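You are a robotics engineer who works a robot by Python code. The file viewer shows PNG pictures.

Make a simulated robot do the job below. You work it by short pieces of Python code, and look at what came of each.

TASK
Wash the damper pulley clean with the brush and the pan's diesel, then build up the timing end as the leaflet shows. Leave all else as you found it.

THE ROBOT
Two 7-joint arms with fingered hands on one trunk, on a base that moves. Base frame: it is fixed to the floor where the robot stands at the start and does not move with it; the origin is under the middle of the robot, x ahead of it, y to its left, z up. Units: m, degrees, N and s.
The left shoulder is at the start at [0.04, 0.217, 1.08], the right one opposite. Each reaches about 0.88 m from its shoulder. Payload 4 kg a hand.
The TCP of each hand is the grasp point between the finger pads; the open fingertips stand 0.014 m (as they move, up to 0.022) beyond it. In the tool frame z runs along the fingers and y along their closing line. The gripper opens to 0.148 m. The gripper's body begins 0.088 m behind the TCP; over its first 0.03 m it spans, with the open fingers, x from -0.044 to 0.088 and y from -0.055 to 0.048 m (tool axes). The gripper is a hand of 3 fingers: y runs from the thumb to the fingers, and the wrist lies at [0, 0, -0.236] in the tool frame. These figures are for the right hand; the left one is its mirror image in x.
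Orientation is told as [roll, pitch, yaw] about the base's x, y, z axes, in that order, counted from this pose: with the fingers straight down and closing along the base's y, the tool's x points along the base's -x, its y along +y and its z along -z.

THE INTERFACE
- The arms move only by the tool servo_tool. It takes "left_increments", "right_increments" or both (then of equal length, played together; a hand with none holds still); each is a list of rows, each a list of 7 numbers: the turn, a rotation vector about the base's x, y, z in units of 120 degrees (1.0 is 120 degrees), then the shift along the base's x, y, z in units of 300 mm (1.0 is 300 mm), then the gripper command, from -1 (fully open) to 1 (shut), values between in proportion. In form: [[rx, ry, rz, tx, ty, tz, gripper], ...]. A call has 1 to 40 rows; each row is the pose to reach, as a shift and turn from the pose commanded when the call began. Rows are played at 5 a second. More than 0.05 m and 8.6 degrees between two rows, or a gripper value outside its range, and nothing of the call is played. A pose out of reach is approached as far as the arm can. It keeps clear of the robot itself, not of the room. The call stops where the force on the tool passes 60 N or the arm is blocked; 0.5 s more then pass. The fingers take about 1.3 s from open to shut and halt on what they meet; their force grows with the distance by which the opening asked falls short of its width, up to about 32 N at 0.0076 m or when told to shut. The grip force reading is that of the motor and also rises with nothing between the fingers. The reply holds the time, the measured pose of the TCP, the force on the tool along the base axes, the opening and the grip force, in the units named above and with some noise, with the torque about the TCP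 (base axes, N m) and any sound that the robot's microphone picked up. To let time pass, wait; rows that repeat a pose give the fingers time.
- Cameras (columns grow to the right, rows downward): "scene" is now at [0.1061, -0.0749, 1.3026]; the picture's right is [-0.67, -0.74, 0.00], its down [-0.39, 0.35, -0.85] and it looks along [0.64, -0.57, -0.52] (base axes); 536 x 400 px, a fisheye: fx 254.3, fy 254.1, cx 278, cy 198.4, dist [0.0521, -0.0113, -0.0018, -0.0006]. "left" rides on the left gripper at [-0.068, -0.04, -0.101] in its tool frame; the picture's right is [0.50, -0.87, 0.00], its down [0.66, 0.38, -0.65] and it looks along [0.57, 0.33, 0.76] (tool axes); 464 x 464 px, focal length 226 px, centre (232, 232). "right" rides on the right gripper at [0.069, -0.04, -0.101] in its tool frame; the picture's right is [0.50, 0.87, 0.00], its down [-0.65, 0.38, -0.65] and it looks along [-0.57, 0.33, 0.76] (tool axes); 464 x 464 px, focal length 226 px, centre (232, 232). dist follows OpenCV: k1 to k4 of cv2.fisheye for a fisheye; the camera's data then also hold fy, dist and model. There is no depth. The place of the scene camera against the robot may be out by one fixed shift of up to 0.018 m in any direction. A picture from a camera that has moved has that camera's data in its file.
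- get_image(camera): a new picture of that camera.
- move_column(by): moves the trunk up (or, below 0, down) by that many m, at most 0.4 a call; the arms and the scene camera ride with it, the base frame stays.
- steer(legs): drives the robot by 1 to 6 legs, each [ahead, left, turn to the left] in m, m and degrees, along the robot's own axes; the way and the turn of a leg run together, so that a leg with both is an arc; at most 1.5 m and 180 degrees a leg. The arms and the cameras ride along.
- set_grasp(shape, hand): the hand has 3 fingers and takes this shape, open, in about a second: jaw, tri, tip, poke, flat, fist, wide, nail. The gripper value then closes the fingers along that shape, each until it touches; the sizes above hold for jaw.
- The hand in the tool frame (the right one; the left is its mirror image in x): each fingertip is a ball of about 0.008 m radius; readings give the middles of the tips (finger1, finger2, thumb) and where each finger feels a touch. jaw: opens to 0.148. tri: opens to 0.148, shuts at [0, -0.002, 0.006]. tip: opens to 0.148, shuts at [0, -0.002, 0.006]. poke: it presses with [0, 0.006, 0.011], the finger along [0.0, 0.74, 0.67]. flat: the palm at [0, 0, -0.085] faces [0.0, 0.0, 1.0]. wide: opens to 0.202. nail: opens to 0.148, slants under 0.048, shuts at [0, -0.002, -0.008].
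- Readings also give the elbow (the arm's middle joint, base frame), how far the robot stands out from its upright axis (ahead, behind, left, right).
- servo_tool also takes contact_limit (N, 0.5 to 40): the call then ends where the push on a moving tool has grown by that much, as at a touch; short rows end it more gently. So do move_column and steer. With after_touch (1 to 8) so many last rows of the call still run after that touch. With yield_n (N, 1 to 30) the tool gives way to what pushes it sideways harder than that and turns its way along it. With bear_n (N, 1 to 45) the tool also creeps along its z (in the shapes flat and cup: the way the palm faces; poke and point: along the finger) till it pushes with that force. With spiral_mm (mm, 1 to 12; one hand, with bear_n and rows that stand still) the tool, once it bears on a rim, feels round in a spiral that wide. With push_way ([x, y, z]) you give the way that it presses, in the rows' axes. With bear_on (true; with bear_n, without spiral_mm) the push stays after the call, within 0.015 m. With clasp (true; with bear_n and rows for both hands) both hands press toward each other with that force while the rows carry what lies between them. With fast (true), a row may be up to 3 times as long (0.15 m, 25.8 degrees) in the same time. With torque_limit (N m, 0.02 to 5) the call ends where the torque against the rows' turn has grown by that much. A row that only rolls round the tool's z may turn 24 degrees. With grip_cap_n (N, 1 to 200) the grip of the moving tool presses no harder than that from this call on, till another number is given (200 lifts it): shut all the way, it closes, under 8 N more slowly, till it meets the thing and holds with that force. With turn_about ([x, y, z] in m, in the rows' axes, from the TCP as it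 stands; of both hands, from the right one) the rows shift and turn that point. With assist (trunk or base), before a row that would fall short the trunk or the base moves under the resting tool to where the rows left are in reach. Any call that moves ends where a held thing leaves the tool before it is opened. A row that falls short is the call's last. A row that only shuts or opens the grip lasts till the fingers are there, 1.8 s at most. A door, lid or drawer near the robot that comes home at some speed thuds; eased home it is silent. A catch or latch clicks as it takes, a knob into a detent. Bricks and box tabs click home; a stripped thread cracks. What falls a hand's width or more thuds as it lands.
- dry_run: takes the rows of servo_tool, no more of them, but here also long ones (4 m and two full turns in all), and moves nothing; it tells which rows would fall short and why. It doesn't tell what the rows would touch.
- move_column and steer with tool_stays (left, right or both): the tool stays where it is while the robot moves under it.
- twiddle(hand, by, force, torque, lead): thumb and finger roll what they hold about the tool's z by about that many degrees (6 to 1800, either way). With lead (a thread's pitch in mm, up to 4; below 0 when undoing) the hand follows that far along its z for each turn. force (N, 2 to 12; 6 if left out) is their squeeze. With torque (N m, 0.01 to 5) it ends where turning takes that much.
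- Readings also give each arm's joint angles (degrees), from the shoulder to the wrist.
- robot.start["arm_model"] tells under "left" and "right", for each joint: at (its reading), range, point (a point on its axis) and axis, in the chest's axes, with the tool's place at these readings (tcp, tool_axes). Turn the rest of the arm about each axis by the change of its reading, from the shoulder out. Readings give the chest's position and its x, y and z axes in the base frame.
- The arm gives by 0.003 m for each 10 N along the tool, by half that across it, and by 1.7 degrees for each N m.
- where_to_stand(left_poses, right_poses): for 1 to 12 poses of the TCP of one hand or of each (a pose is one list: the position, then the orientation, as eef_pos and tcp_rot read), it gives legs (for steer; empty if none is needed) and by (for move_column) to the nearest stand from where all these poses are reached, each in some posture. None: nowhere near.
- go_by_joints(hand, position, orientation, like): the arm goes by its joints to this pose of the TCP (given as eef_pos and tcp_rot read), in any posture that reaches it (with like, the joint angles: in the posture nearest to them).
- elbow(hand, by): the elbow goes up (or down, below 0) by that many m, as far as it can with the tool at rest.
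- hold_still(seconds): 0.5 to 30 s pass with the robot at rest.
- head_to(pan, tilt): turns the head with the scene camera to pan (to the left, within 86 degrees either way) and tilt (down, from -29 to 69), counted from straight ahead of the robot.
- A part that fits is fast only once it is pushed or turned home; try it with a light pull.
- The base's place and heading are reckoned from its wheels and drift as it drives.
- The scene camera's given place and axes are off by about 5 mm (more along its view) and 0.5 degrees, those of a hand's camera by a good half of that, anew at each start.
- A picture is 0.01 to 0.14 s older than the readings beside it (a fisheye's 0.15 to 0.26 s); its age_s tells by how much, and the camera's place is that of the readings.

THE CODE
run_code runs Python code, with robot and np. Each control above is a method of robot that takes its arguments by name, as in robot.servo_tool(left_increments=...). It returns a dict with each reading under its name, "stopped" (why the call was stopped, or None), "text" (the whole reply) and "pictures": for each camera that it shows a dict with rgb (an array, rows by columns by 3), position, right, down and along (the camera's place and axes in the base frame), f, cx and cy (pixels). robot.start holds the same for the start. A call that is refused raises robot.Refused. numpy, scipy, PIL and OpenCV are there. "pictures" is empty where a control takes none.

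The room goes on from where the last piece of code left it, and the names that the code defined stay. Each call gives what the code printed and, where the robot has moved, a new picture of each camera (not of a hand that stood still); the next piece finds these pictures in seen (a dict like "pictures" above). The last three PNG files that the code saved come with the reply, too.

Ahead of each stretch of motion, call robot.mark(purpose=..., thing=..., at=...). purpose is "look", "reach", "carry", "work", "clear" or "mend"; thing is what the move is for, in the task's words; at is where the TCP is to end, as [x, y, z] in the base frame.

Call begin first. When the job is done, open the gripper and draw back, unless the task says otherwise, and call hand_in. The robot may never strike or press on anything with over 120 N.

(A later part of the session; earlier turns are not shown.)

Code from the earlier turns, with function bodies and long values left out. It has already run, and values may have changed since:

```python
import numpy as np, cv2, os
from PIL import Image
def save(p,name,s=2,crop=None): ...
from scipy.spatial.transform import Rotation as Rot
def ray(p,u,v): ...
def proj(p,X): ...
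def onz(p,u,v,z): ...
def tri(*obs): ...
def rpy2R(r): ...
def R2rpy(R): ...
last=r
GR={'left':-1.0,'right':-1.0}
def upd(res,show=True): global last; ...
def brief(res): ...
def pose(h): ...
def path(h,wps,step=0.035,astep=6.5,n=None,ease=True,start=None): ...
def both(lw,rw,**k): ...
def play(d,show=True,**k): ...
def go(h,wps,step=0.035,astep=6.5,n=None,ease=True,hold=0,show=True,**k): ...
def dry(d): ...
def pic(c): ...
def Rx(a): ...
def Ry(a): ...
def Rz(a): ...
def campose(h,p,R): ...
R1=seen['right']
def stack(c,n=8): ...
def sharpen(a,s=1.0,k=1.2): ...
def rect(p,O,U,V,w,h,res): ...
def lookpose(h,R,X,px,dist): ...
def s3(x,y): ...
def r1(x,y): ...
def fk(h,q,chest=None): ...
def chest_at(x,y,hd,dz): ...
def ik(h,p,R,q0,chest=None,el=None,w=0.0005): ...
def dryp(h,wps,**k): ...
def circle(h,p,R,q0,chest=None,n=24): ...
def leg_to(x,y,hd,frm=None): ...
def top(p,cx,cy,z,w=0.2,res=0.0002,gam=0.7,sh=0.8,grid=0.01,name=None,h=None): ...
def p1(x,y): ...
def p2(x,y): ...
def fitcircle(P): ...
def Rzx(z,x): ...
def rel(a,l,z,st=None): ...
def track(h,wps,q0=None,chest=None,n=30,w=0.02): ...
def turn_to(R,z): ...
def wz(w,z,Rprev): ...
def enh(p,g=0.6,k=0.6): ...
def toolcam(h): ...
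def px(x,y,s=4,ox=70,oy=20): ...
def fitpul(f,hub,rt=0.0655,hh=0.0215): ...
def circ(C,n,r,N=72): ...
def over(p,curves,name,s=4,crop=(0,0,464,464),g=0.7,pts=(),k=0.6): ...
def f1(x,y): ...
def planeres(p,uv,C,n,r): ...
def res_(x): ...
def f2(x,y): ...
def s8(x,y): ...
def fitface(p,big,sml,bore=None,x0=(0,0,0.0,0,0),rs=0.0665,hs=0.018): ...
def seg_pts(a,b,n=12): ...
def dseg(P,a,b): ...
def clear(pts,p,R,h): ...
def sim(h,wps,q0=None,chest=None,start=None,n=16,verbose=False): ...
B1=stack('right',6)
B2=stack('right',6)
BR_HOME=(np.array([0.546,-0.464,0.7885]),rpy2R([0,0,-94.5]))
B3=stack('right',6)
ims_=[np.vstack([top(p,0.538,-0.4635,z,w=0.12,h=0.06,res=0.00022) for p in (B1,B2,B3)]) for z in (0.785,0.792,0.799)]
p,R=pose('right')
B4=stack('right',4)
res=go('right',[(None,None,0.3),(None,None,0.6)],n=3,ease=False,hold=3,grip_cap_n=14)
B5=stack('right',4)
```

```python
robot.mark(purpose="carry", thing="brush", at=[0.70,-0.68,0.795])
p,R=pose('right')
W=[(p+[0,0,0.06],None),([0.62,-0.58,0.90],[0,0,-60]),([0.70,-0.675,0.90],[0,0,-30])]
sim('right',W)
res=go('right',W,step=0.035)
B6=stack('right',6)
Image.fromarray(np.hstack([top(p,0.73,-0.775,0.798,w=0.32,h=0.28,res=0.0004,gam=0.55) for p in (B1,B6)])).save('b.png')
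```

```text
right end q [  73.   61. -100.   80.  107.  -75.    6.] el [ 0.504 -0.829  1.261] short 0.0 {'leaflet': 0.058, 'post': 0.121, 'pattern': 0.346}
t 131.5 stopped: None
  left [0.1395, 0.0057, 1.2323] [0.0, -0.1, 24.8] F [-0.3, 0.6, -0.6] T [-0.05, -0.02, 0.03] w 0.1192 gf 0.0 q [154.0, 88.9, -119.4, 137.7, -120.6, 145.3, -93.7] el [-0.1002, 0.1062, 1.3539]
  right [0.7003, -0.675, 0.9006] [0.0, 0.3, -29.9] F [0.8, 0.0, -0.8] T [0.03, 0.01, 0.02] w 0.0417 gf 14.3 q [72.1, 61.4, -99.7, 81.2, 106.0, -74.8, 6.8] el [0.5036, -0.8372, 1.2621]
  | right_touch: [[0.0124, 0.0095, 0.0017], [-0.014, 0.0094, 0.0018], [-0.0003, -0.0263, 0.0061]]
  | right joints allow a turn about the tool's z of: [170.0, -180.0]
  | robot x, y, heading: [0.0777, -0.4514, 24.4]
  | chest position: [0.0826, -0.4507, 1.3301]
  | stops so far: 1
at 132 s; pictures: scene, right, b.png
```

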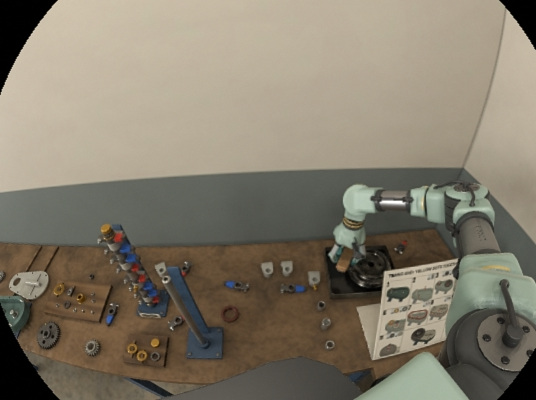

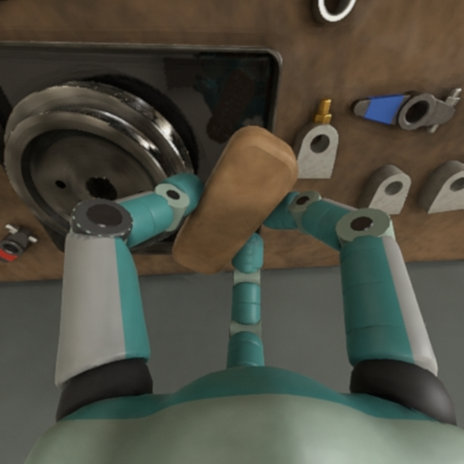

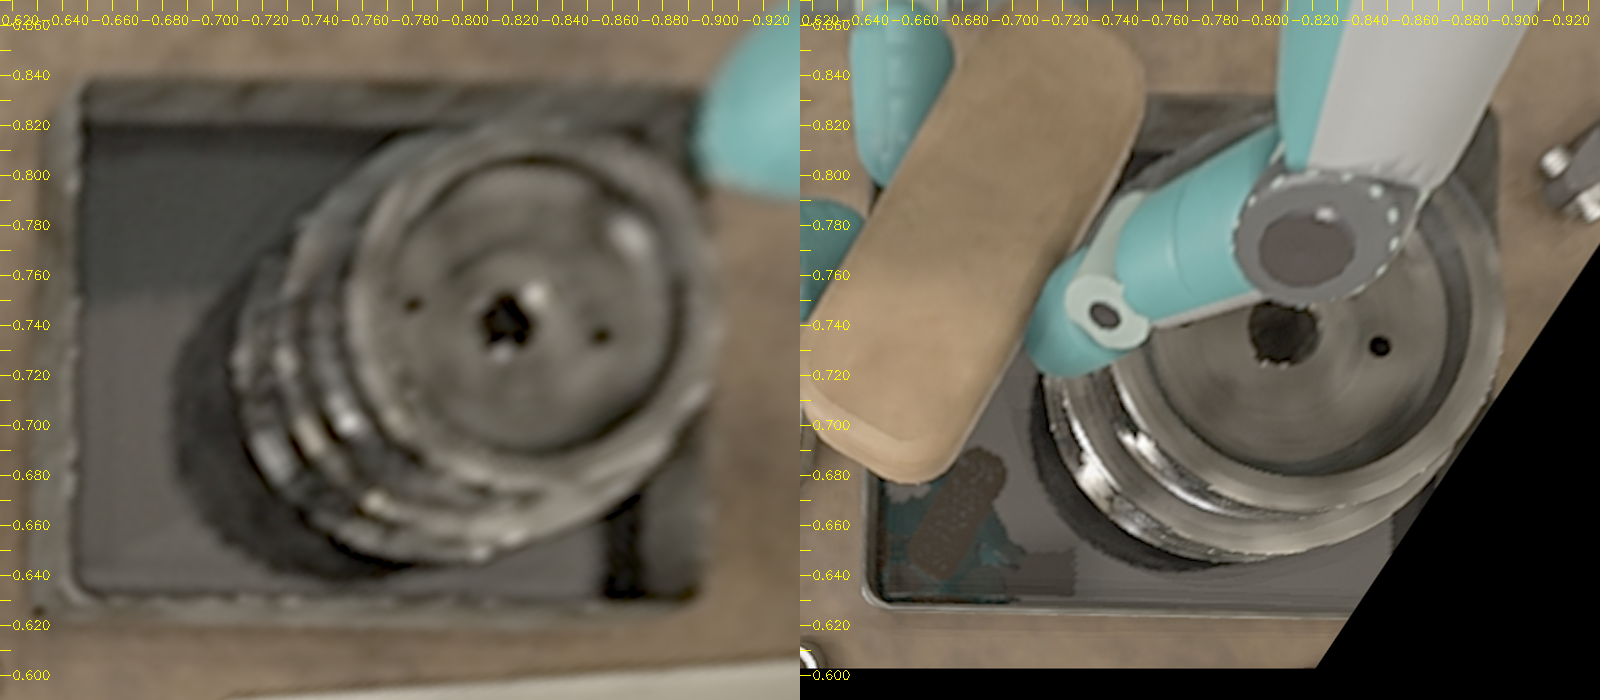

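```python
PC=np.array([0.722,-0.791])
def brush_tcp(x,y,zb,yaw):
    R=rpy2R([0,0,yaw]); return (np.array([x,y,zb])-R@np.array([0,-0.009,0.028]),R)
DIP=lambda zb: brush_tcp(0.778,-0.684,zb,6)
qr=np.array(last['right_joint angles']); p,R=pose('right')
for dz in (-0.05,-0.08):
    ch=(np.array(last['chest position'])+[0,0,dz],np.array(last['chest axes']).T)
    q1,s1=sim('right',[DIP(0.85),DIP(0.765)],qr,ch,(p+[0,0,dz],R))
    q2,s2=sim('right',[DIP(0.86),brush_tcp(0.722,-0.791,0.86,0),brush_tcp(0.722,-0.85,0.83,0),brush_tcp(0.78,-0.79,0.83,-90),brush_tcp(0.665,-0.79,0.83,-90)],q1,ch,s1,n=24)
```

```text
right end q [ 63.  42. -91.  38. 114. -75. -56.] el [ 0.532 -0.729  1.152] short 0.0 {'leaflet': 0.052, 'post': 0.392, 'pattern': 0.603}
right end q [  73.   73. -105.   81.  109.  -69.   51.] el [ 0.457 -0.892  1.237] short 0.0 {'leaflet': 0.067, 'post': 0.404, 'pattern': 0.612}
right end q [ 67.  46. -92.  46. 113. -77. -50.] el [ 0.533 -0.749  1.142] short 0.0 {'leaflet': 0.045, 'post': 0.397, 'pattern': 0.603}
right end q [  78.   76. -105.   84.  111.  -74.   54.] el [ 0.45  -0.9    1.219] short 0.0 {'leaflet': 0.063, 'post': 0.404, 'pattern': 0.612}
at 132 s; pictures: none, as the robot has not moved
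```

```python
robot.mark(purpose="work", thing="brush in the pan's diesel", at=list(map(float,DIP(0.765)[0])))
upd(robot.move_column(by=-0.05),False)
res=go('right',[DIP(0.835),DIP(0.81)],step=0.025)
B7=stack('right',4)
res=go('right',[DIP(0.757)],step=0.012,ease=False,contact_limit=3)
print(res['right_fingertips'])
```

```text
t 136.0 stopped: None
  left [0.14, 0.0053, 1.1825] [0.0, -0.1, 24.8] F [0.7, 0.3, 0.0] T [0.0, 0.02, 0.01] w 0.1192 gf 0.1 q [155.6, 88.6, -120.6, 137.5, -120.3, 145.5, -93.8] el [-0.0983, 0.1025, 1.3042]
  right [0.7767, -0.672, 0.8382] [-0.3, 0.0, 6.0] F [0.3, 0.1, -0.8] T [0.01, -0.01, 0.0] w 0.0417 gf 13.6 q [69.1, 49.0, -92.3, 52.2, 112.6, -79.4, -45.8] el [0.5314, -0.7658, 1.1822]
  | right_touch: [[0.0133, 0.0087, 0.0016], [-0.0137, 0.0086, 0.0028], [-0.0001, -0.0272, 0.0054]]
  | right joints allow a turn about the tool's z of: [230.0, -120.0]
  | robot x, y, heading: [0.0777, -0.4514, 24.4]
  | chest position: [0.0826, -0.4492, 1.2778]
  | stops so far: 1
t 138.7 stopped: stopped in row 5 (right hand): the force on the tool changed by as much as was asked; the commanded pose now lies on the row's line, as far along as the tool got
  left [0.1407, 0.0056, 1.1822] [0.1, 0.0, 24.8] F [-0.4, 0.8, -0.5] T [0.03, 0.03, 0.01] w 0.1192 gf 0.1 q [155.5, 88.6, -120.6, 137.4, -120.3, 145.4, -93.8] el [-0.0954, 0.1051, 1.3064]
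  right [0.7772, -0.6759, 0.7941] [0.5, 0.0, 5.9] F [-1.0, -0.6, 1.3] T [0.04, -0.01, -0.01] w 0.0419 gf 14.8 q [63.6, 44.6, -89.5, 42.3, 112.2, -75.0, -53.5] el [0.5295, -0.743, 1.15]
  | right_touch: [[0.0121, 0.0092, 0.0017], [-0.0141, 0.0112, 0.0017], [-0.0007, -0.0268, 0.0059]]
  | right joints allow a turn about the tool's z of: [230.0, -120.0]
  | robot x, y, heading: [0.0777, -0.4515, 24.4]
  | chest position: [0.0836, -0.4507, 1.2776]
  | stops so far: 1
  | stopped in row 5 (right hand): the force on the tool changed by as much as was asked; the commanded pose now lies on the row's line, as far along as the tool got
[[0.0122, 0.013, 0.0026], [-0.0128, 0.0128, 0.0012], [-0.0001, -0.0324, 0.0059]]
at 139 s; pictures: scene, right, left
```

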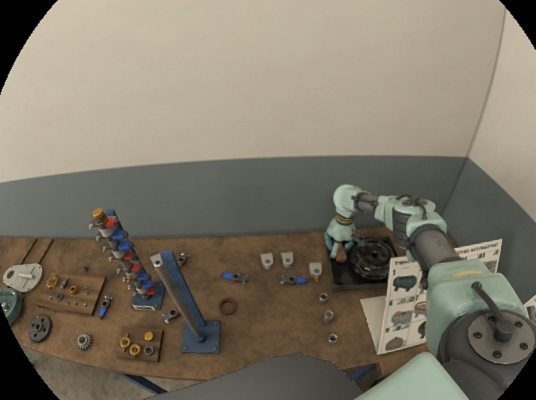

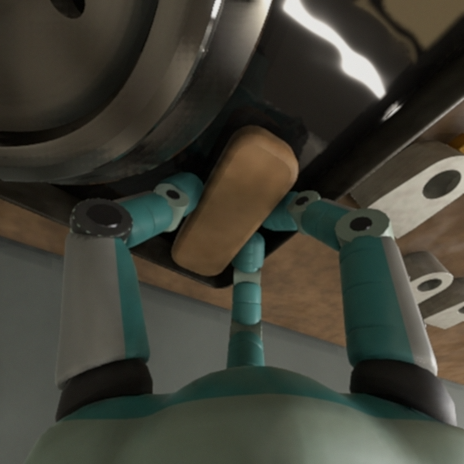

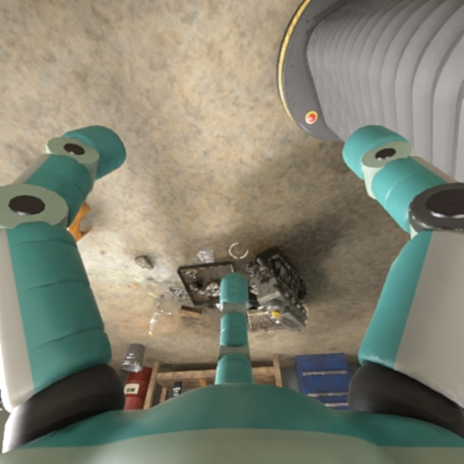

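```python
B8=stack('right',6)
save(enh(B6,0.5),'a.png',6,(0,40,260,260))
save(enh(B7,0.5),'b.png',4.5,(0,0,330,260))
save(enh(B8,0.5),'c.png',3.5,(0,0,430,300))
```

```text
at 139 s; pictures: a.png, b.png, c.png
```

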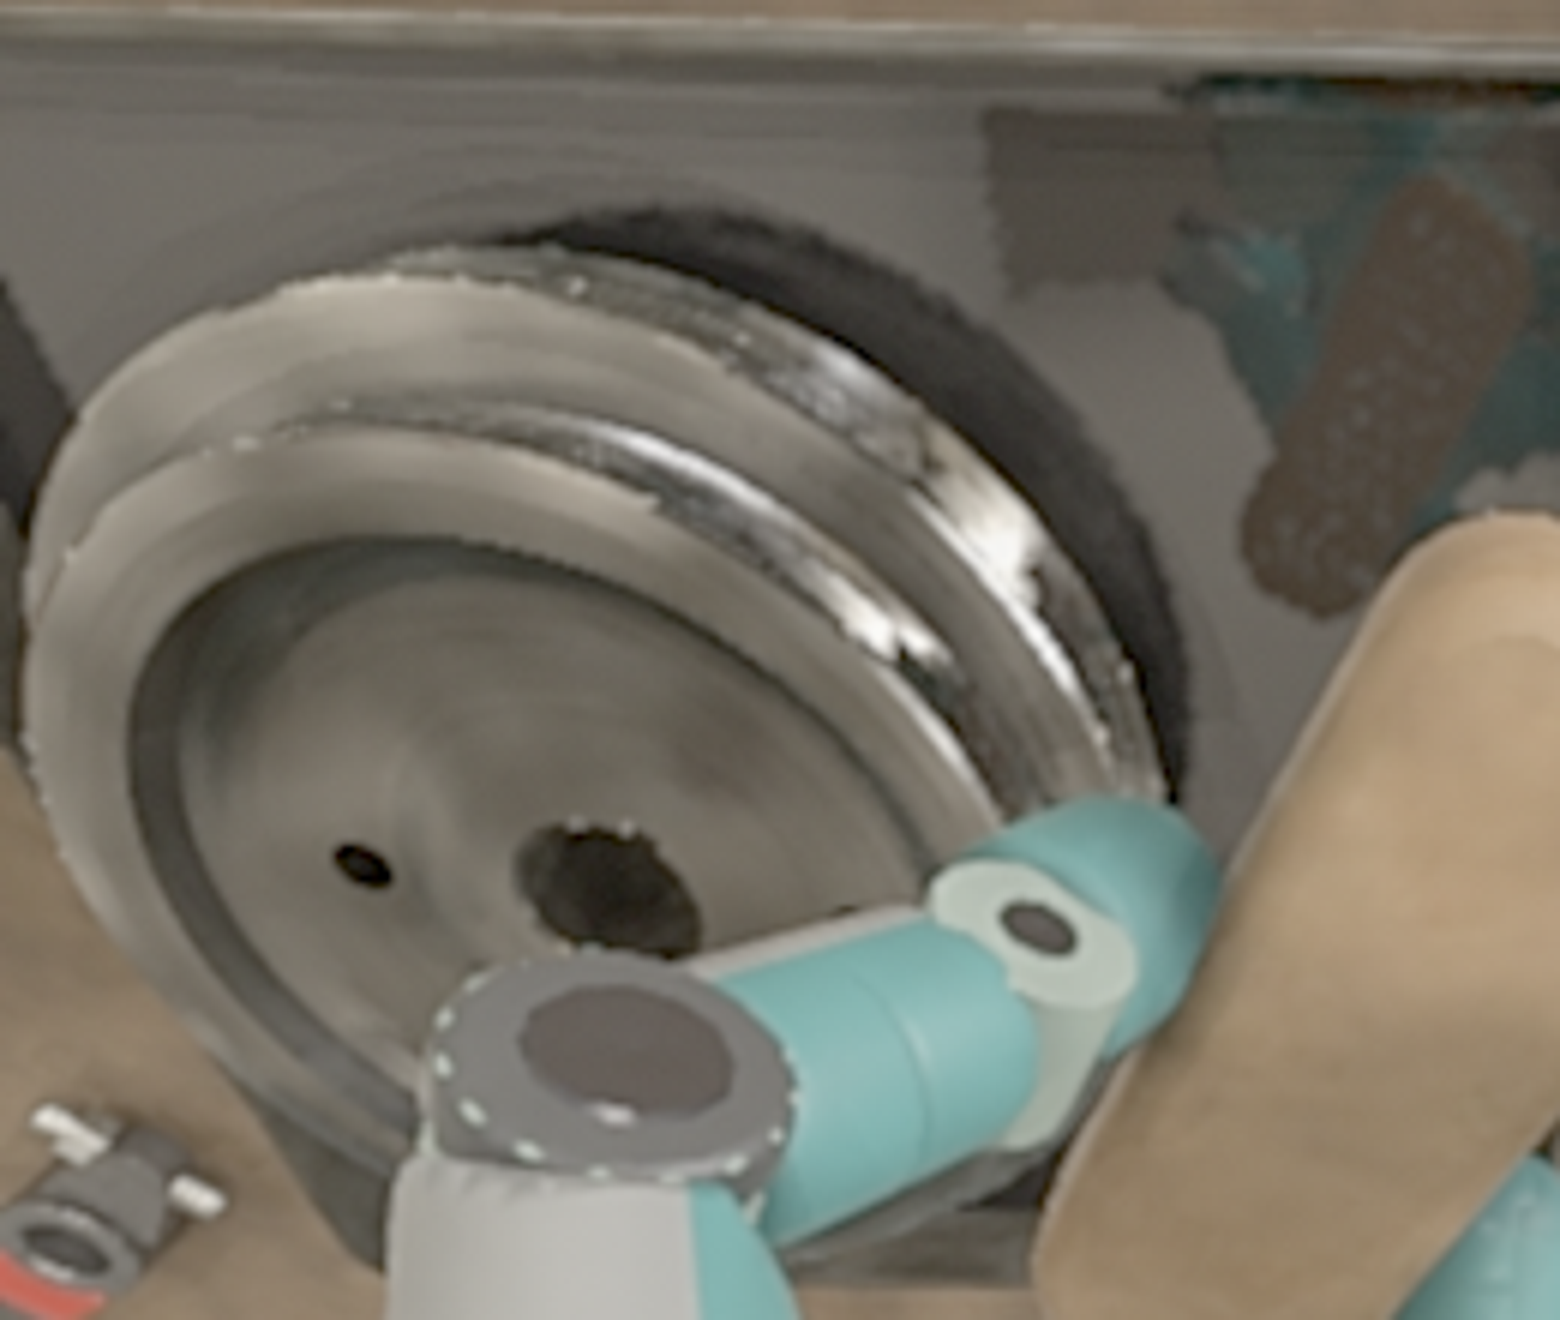

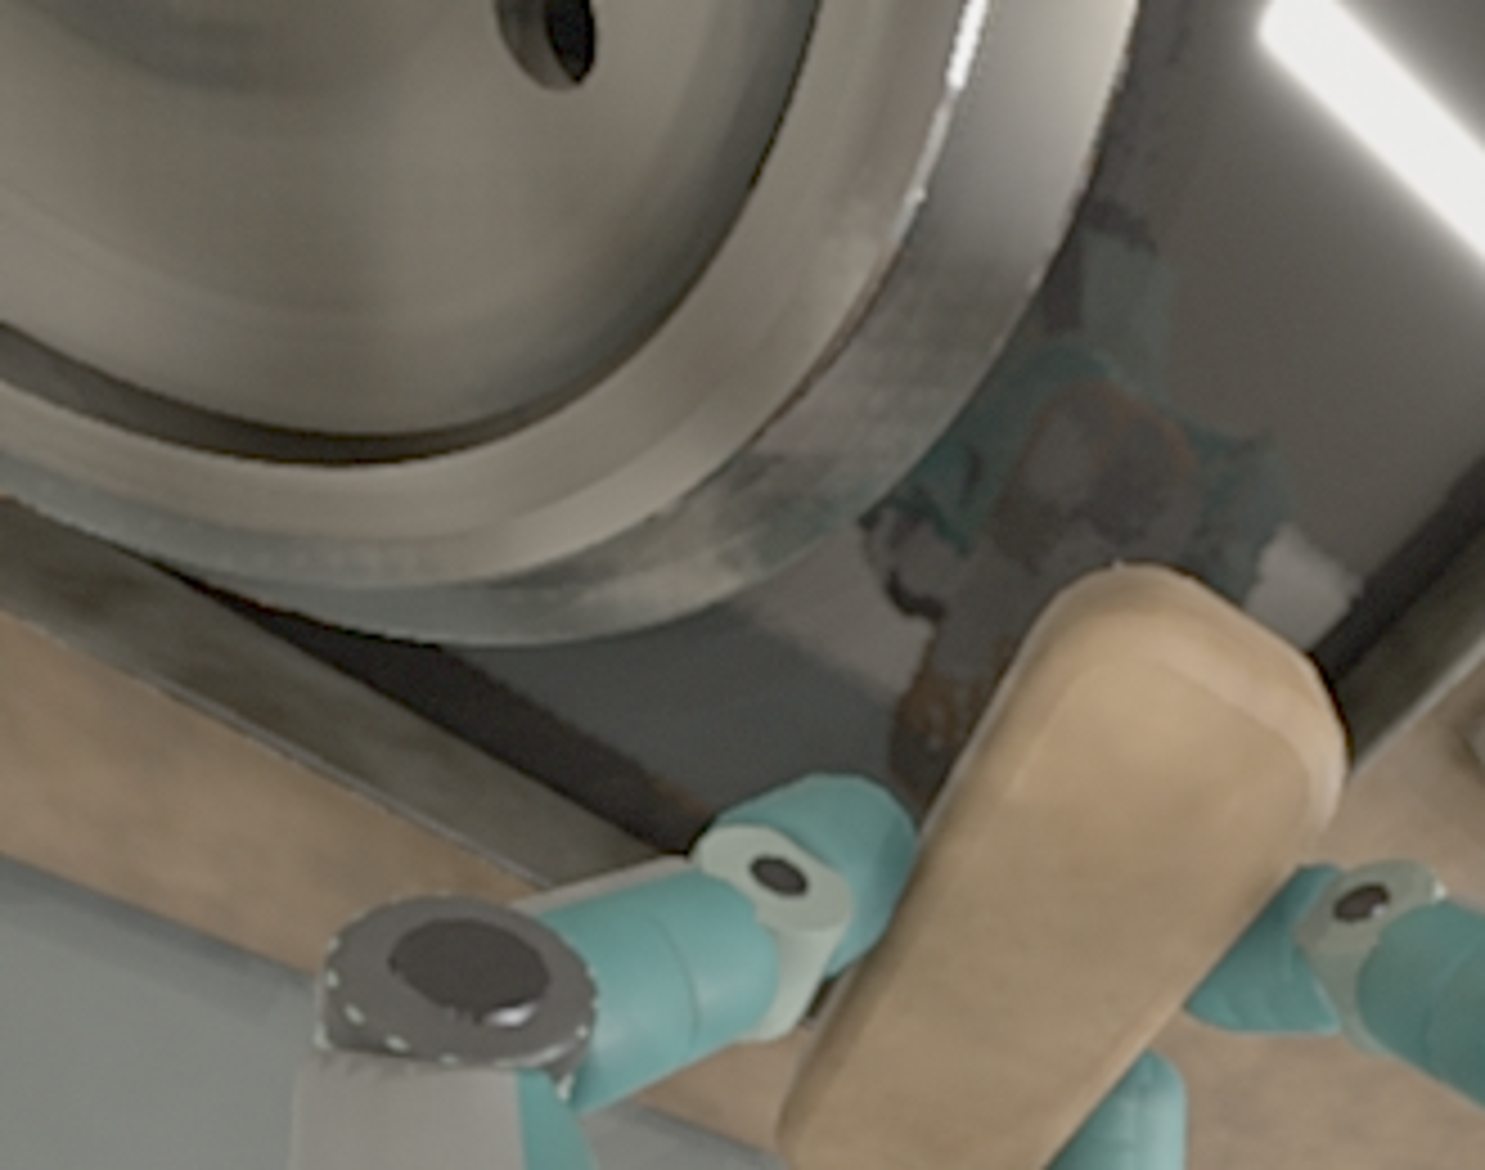

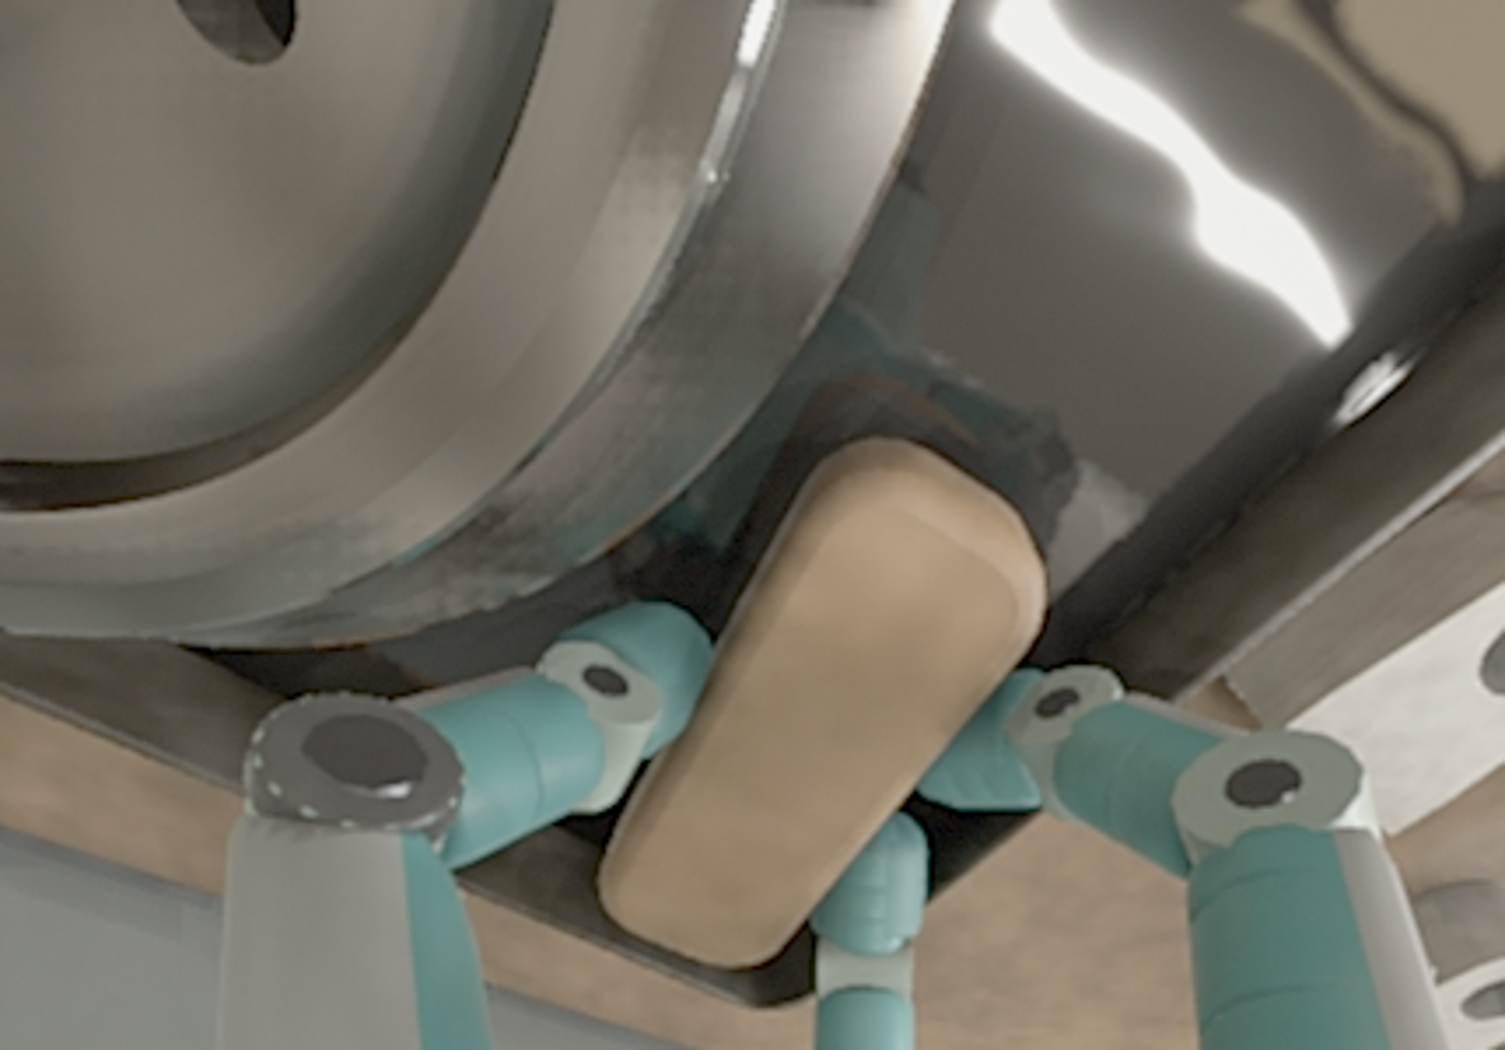

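```python
robot.mark(purpose="work", thing="damper pulley", at=list(map(float,brush_tcp(*PC,0.83,0)[0])))
W=[DIP(0.85),brush_tcp(0.745,-0.75,0.856,2),brush_tcp(*PC,0.845,0)]
res=go('right',W,step=0.03,show=False)
res=go('right',[brush_tcp(*PC,0.81,0)],step=0.008,ease=False,contact_limit=3)
print(res['right_fingertips'])
```

```text
t 143.0 stopped: stopped in row 5 (right hand): the force on the tool changed by as much as was asked; the commanded pose now lies on the row's line, as far along as the tool got
  left [0.1409, 0.0052, 1.1823] [0.1, 0.0, 24.8] F [0.2, -0.3, -0.1] T [0.03, 0.03, 0.03] w 0.1192 gf 0.0 q [155.3, 88.6, -120.8, 137.5, -120.3, 145.1, -93.6] el [-0.0966, 0.1069, 1.3059]
  right [0.7234, -0.7829, 0.8476] [-0.3, 0.3, 0.0] F [-0.5, 0.4, 0.9] T [-0.01, -0.01, 0.04] w 0.042 gf 13.9 q [65.2, 66.1, -90.7, 66.7, 111.3, -76.5, -43.5] el [0.4827, -0.8615, 1.2062]
  | right_touch: [[0.0118, 0.0089, 0.0012], [-0.0126, 0.009, 0.0028], [-0.0002, -0.0268, 0.0049]]
  | right joints allow a turn about the tool's z of: [220.0, -130.0]
  | robot x, y, heading: [0.0777, -0.4514, 24.4]
  | chest position: [0.0814, -0.4519, 1.2783]
  | stops so far: 1
  | stopped in row 5 (right hand): the force on the tool changed by as much as was asked; the commanded pose now lies on the row's line, as far along as the tool got
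[[0.0122, 0.013, 0.0026], [-0.0125, 0.013, 0.0014], [-0.0001, -0.0324, 0.0059]]
at 143 s; pictures: scene, right
```

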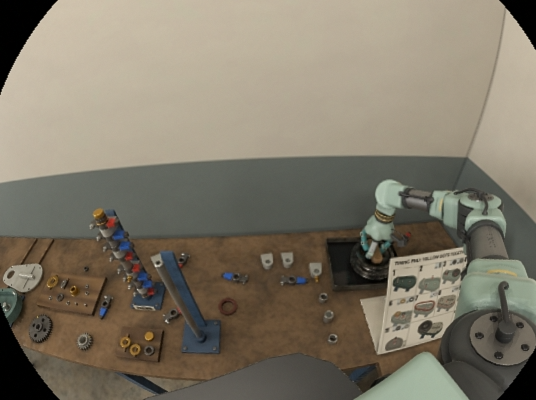

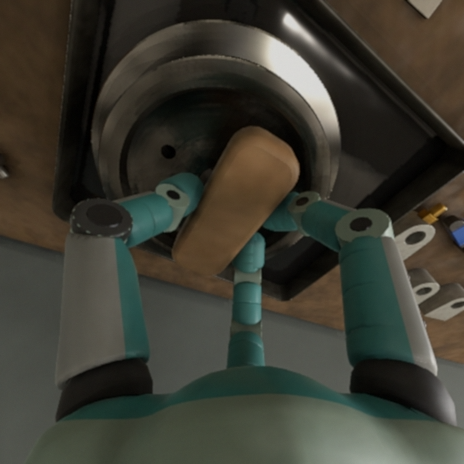

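```python
def rows_from(h,poses_):
    p0,Ra=pose(h); rows=[]
    for p,R in poses_:
        rv=np.degrees(Rot.from_matrix(R@Ra.T).as_rotvec())/120
        rows.append([*map(float,rv),*map(float,(np.array(p)-p0)/0.3),float(GR[h])])
    return rows
def scrub_web(yaw0,yaw1,n=36,amp=0.017,per=6):
    z0=pose('right')[0][2]-0.028; P=[]
    for i in range(1,n+1):
        yaw=yaw0+(yaw1-yaw0)*i/n; s=amp*np.sin(2*np.pi*i/per); c=0.004*np.cos(2*np.pi*i/per)*(i<n)
        o=Rz(yaw)[:2,:2]@np.array([c,s])
        P.append(brush_tcp(PC[0]+o[0],PC[1]+o[1],z0,yaw))
    return rows_from('right',P)
res=play({'right_increments':scrub_web(0,-70)},bear_n=5)
print(res['right_fingertips'])
```

```text
t 150.9 stopped: None
  left [0.1405, 0.0057, 1.1834] [0.0, -0.2, 24.6] F [-0.6, -0.1, 0.1] T [0.02, 0.0, -0.03] w 0.1192 gf 0.0 q [155.3, 88.6, -120.8, 137.5, -120.3, 145.1, -93.6] el [-0.0966, 0.1069, 1.3059]
  right [0.7284, -0.7895, 0.8459] [-0.4, -0.4, -70.1] F [-1.1, -1.8, 4.0] T [-0.04, 0.11, 0.03] w 0.0409 gf 14.0 q [65.2, 65.3, -91.1, 63.8, 112.1, -76.0, 24.2] el [0.4846, -0.8567, 1.2036]
  | right_touch: [[0.0087, 0.0089, 0.0008], [-0.0103, 0.009, 0.0008], [0.0011, -0.0268, 0.0054]]
  | right joints allow a turn about the tool's z of: [150.0, -200.0]
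  | robot x, y, heading: [0.0776, -0.4515, 24.3]
  | chest position: [0.0825, -0.4507, 1.2792]
  | stops so far: 1
[[0.009, 0.0148, 0.001], [-0.0095, 0.0154, 0.0009], [-0.0001, -0.0324, 0.0059]]
at 151 s; pictures: scene, right
```

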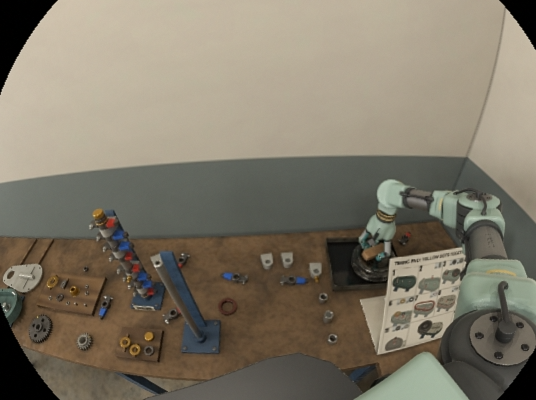

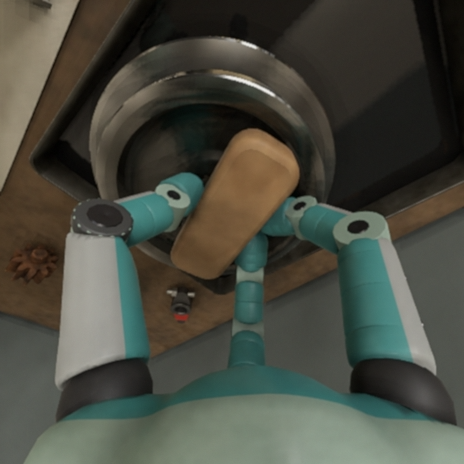

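```python
res=play({'right_increments':scrub_web(-70,45,n=36)},bear_n=5)
print(res['right_fingertips'])
res=go('right',[brush_tcp(*PC,0.85,40),brush_tcp(0.76,-0.72,0.856,15),DIP(0.835),DIP(0.81)],step=0.03)
B9=stack('right',4)
Image.fromarray(np.hstack([cv2.resize(enh(p,0.6).astype(np.uint8)[0:260,0:300],None,fx=2.7,fy=2.7,interpolation=cv2.INTER_CUBIC) for p in (B7,B9)])).save('a.png')
for p in (B7,B9): a=p['rgb']; print(a[20:70,20:100].mean((0,1)),a[105:120,60:110].mean((0,1)),a[150:190,235:275].mean((0,1)),a[330:360,160:220].mean((0,1)))
```

```text
t 158.7 stopped: None
  left [0.1402, 0.0053, 1.1837] [0.0, 0.0, 24.8] F [-0.3, -0.5, 0.7] T [0.01, 0.0, 0.03] w 0.1192 gf 0.1 q [155.3, 88.7, -120.7, 137.5, -120.3, 145.1, -93.6] el [-0.0966, 0.1069, 1.3059]
  right [0.7174, -0.7858, 0.8445] [0.2, 0.5, 45.0] F [0.7, -1.3, 4.0] T [-0.08, -0.08, -0.01] w 0.0411 gf 14.1 q [55.7, 66.3, -76.4, 67.4, 107.7, -81.1, -87.0] el [0.4721, -0.866, 1.1866]
  | right_touch: [[0.0092, 0.0089, 0.0009], [-0.0087, 0.0089, 0.0011], [0.0002, -0.026, 0.0044]]
  | right joints allow a turn about the tool's z of: [260.0, -80.0]
  | robot x, y, heading: [0.0778, -0.4515, 24.4]
  | chest position: [0.0826, -0.4511, 1.2792]
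  | stops so far: 1
[[0.009, 0.0148, 0.001], [-0.0092, 0.0145, 0.0001], [0.0007, -0.0311, 0.0057]]
t 161.5 stopped: None
  left [0.1404, 0.0053, 1.1836] [0.0, 0.0, 24.8] F [-0.4, 0.1, 0.3] T [0.0, -0.04, -0.04] w 0.1192 gf 0.1 q [155.5, 88.8, -120.7, 137.6, -120.4, 145.3, -93.7] el [-0.0978, 0.1031, 1.3041]
  right [0.7772, -0.6727, 0.8347] [0.5, -0.1, 5.9] F [0.0, 0.5, -0.8] T [0.01, 0.02, 0.01] w 0.041 gf 13.4 q [62.3, 48.5, -77.6, 51.2, 106.2, -84.9, -45.2] el [0.5232, -0.7675, 1.1638]
  | right_touch: [[0.0093, 0.0085, 0.0005], [-0.0092, 0.0091, 0.0005], [0.0002, -0.026, 0.005]]
  | right joints allow a turn about the tool's z of: [220.0, -120.0]
  | robot x, y, heading: [0.0777, -0.4515, 24.4]
  | chest position: [0.0822, -0.4499, 1.2781]
  | stops so far: 1
[47.2104 42.5991 34.1188] [60.7767 55.105  45.1113] [112.3952  84.1158  54.6608] [80.6581 82.9258 76.2283]
[67.0965 61.1752 50.2005] [64.4567 59.276  48.824 ] [122.4539  91.7494  59.9403] [85.7883 88.1901 81.1694]
at 162 s; pictures: scene, right, a.png
```

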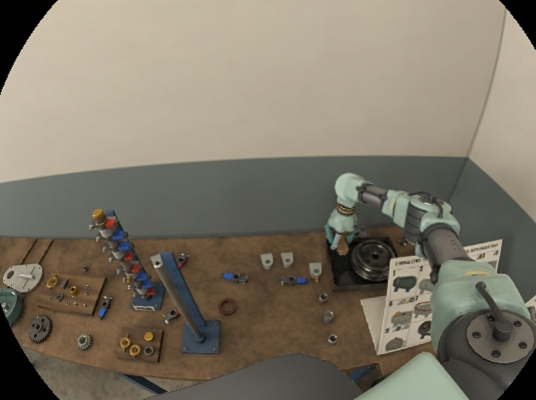

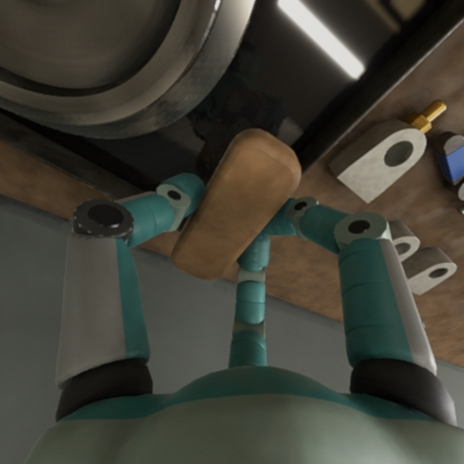

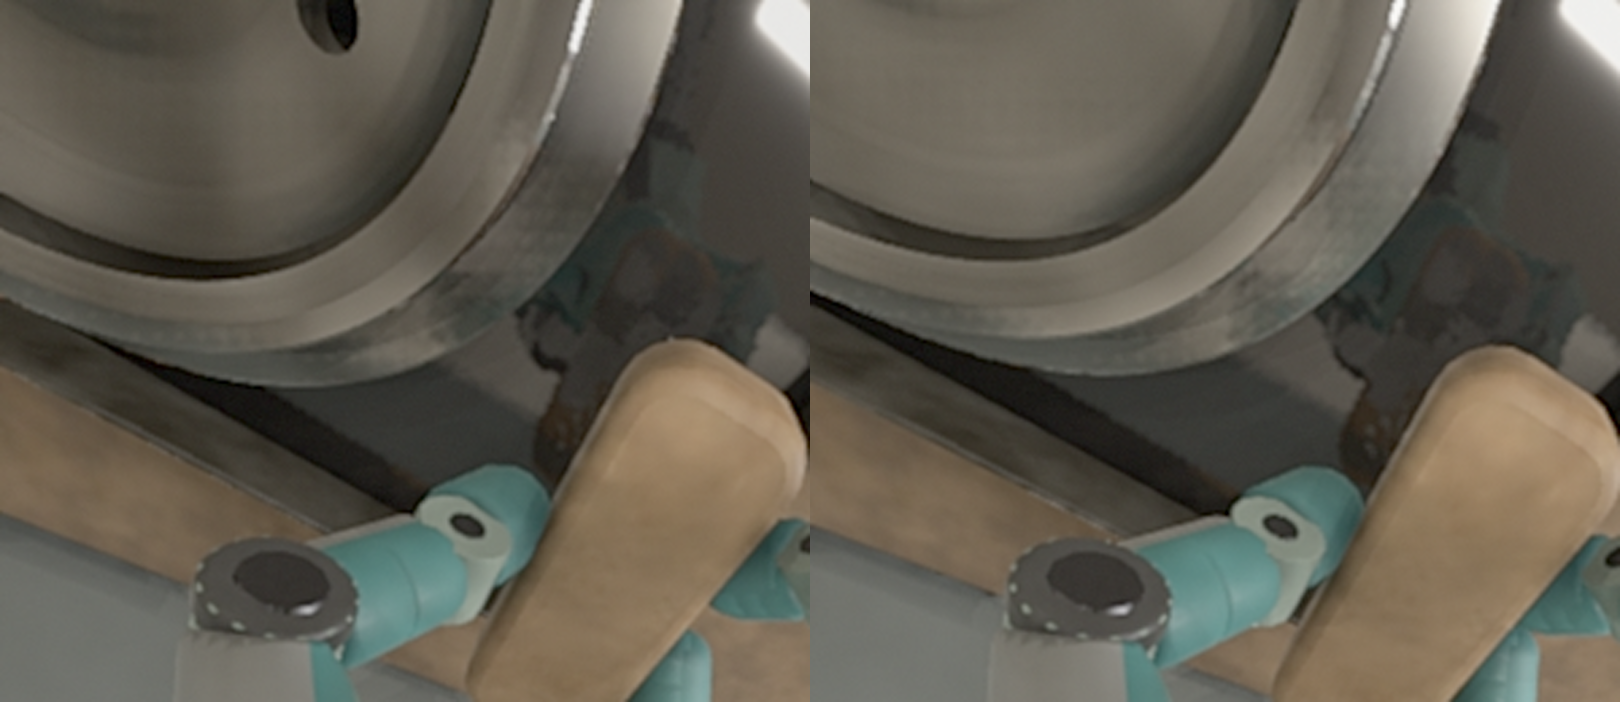

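```python
robot.mark(purpose="work", thing="brush in the pan's diesel", at=list(map(float,DIP(0.767)[0])))
def dip():
    r_=go('right',[brush_tcp(0.778,-0.686,0.764,6)],step=0.015,ease=False,contact_limit=3,show=False); print('dip',r_['right_eef_pos'],r_['right_ft_force'],r_['stopped'])
dip()
robot.mark(purpose="look", thing="damper pulley", at=[0.745,-0.765,0.95])
res=go('right',[DIP(0.85),([0.745,-0.765,0.95],[0,0,0])],step=0.035)
C1=stack('right',8)
Image.fromarray(np.hstack([top(p,0.722,-0.791,0.82,w=0.18,res=0.00022,gam=0.6) for p in (B6,C1)])).save('a.png')
```

```text
dip [0.7765, -0.6762, 0.7934] [-0.4, -1.0, 0.4] None
t 166.0 stopped: None
  left [0.1406, 0.0045, 1.1824] [0.0, 0.0, 24.8] F [-0.4, 1.2, -0.4] T [0.0, 0.01, 0.0] w 0.1192 gf 0.0 q [155.4, 88.6, -120.7, 137.5, -120.3, 145.3, -93.7] el [-0.0969, 0.1054, 1.3025]
  right [0.7447, -0.7651, 0.9494] [-0.1, -0.2, 0.2] F [-0.2, 0.2, -0.5] T [0.03, -0.02, 0.02] w 0.0404 gf 13.9 q [71.0, 67.7, -78.6, 71.2, 114.9, -97.9, -32.8] el [0.483, -0.866, 1.2318]
  | right_touch: [[0.0085, 0.0093, 0.0008], [-0.0091, 0.0089, 0.0016], [-0.0005, -0.0262, 0.0052]]
  | right joints allow a turn about the tool's z of: [210.0, -140.0]
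  | robot x, y, heading: [0.0777, -0.4514, 24.4]
  | chest position: [0.0824, -0.4511, 1.2783]
  | stops so far: 1
at 166 s; pictures: scene, right, a.png
```

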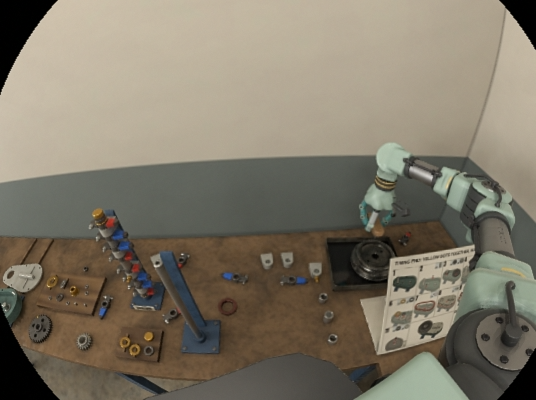

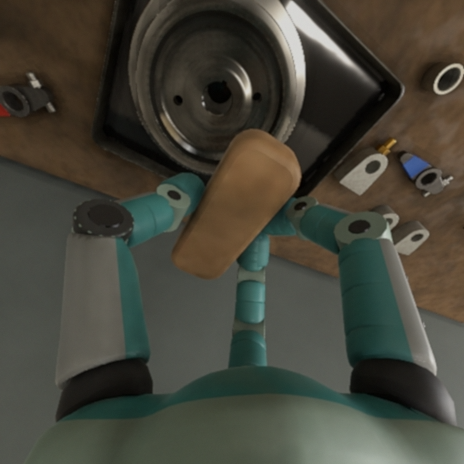

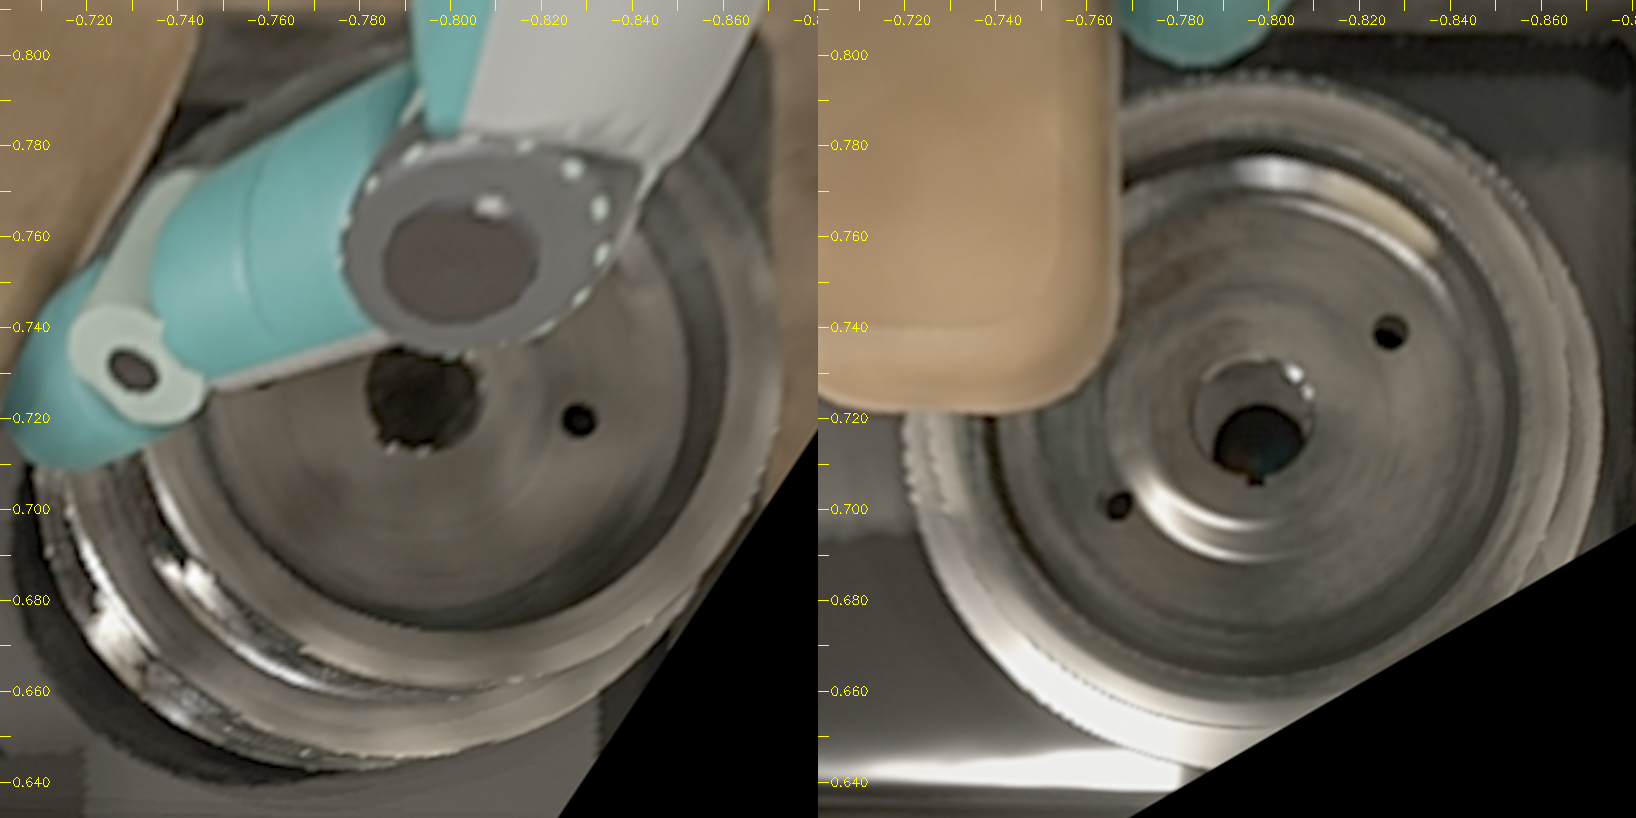

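```python
def lin(a): return (np.clip(a,0,255)/255.)**2.2
def rv(p,c,z=0.822,w=0.18,res=0.0003): return rect(p,[c[0]+w/2,c[1]+w/2,z],[0,-1,0],[-1,0,0],w,w,res)
a=rv(B7,(0.722,-0.791)); b=rv(B9,(0.722,-0.791))
ga=cv2.cvtColor(a,cv2.COLOR_RGB2GRAY); gb=cv2.cvtColor(b,cv2.COLOR_RGB2GRAY)
from scipy import ndimage as ndi
ed=lambda g:np.hypot(ndi.sobel(cv2.GaussianBlur(g,(0,0),2),0),ndi.sobel(cv2.GaussianBlur(g,(0,0),2),1))
m=cv2.matchTemplate(ed(gb)[20:230,100:480].astype(np.float32),ed(ga)[50:200,130:450].astype(np.float32),cv2.TM_CCOEFF_NORMED); l=np.array(np.unravel_index(m.argmax(),m.shape))-30; print(l,m.max())
b2=np.roll(b,(-l[0],-l[1]),(0,1))
ratio=cv2.GaussianBlur(b2.mean(2),(0,0),3)/(cv2.GaussianBlur(a.mean(2),(0,0),3)+1)/1.075
col=cv2.applyColorMap(np.clip((ratio-0.7)/0.8*255,0,255).astype(np.uint8),cv2.COLORMAP_JET)[...,::-1]
Image.fromarray(np.hstack([np.clip(a*2.2,0,255).astype(np.uint8),np.clip(b2*2.2/1.075,0,255).astype(np.uint8),col])).save('a.png')
save(np.clip(C1['rgb']*2.0,0,255),'b.png',7,(120,0,320,190))
```

```text
[20 -7] 0.6510365
at 166 s; pictures: a.png, b.png
```

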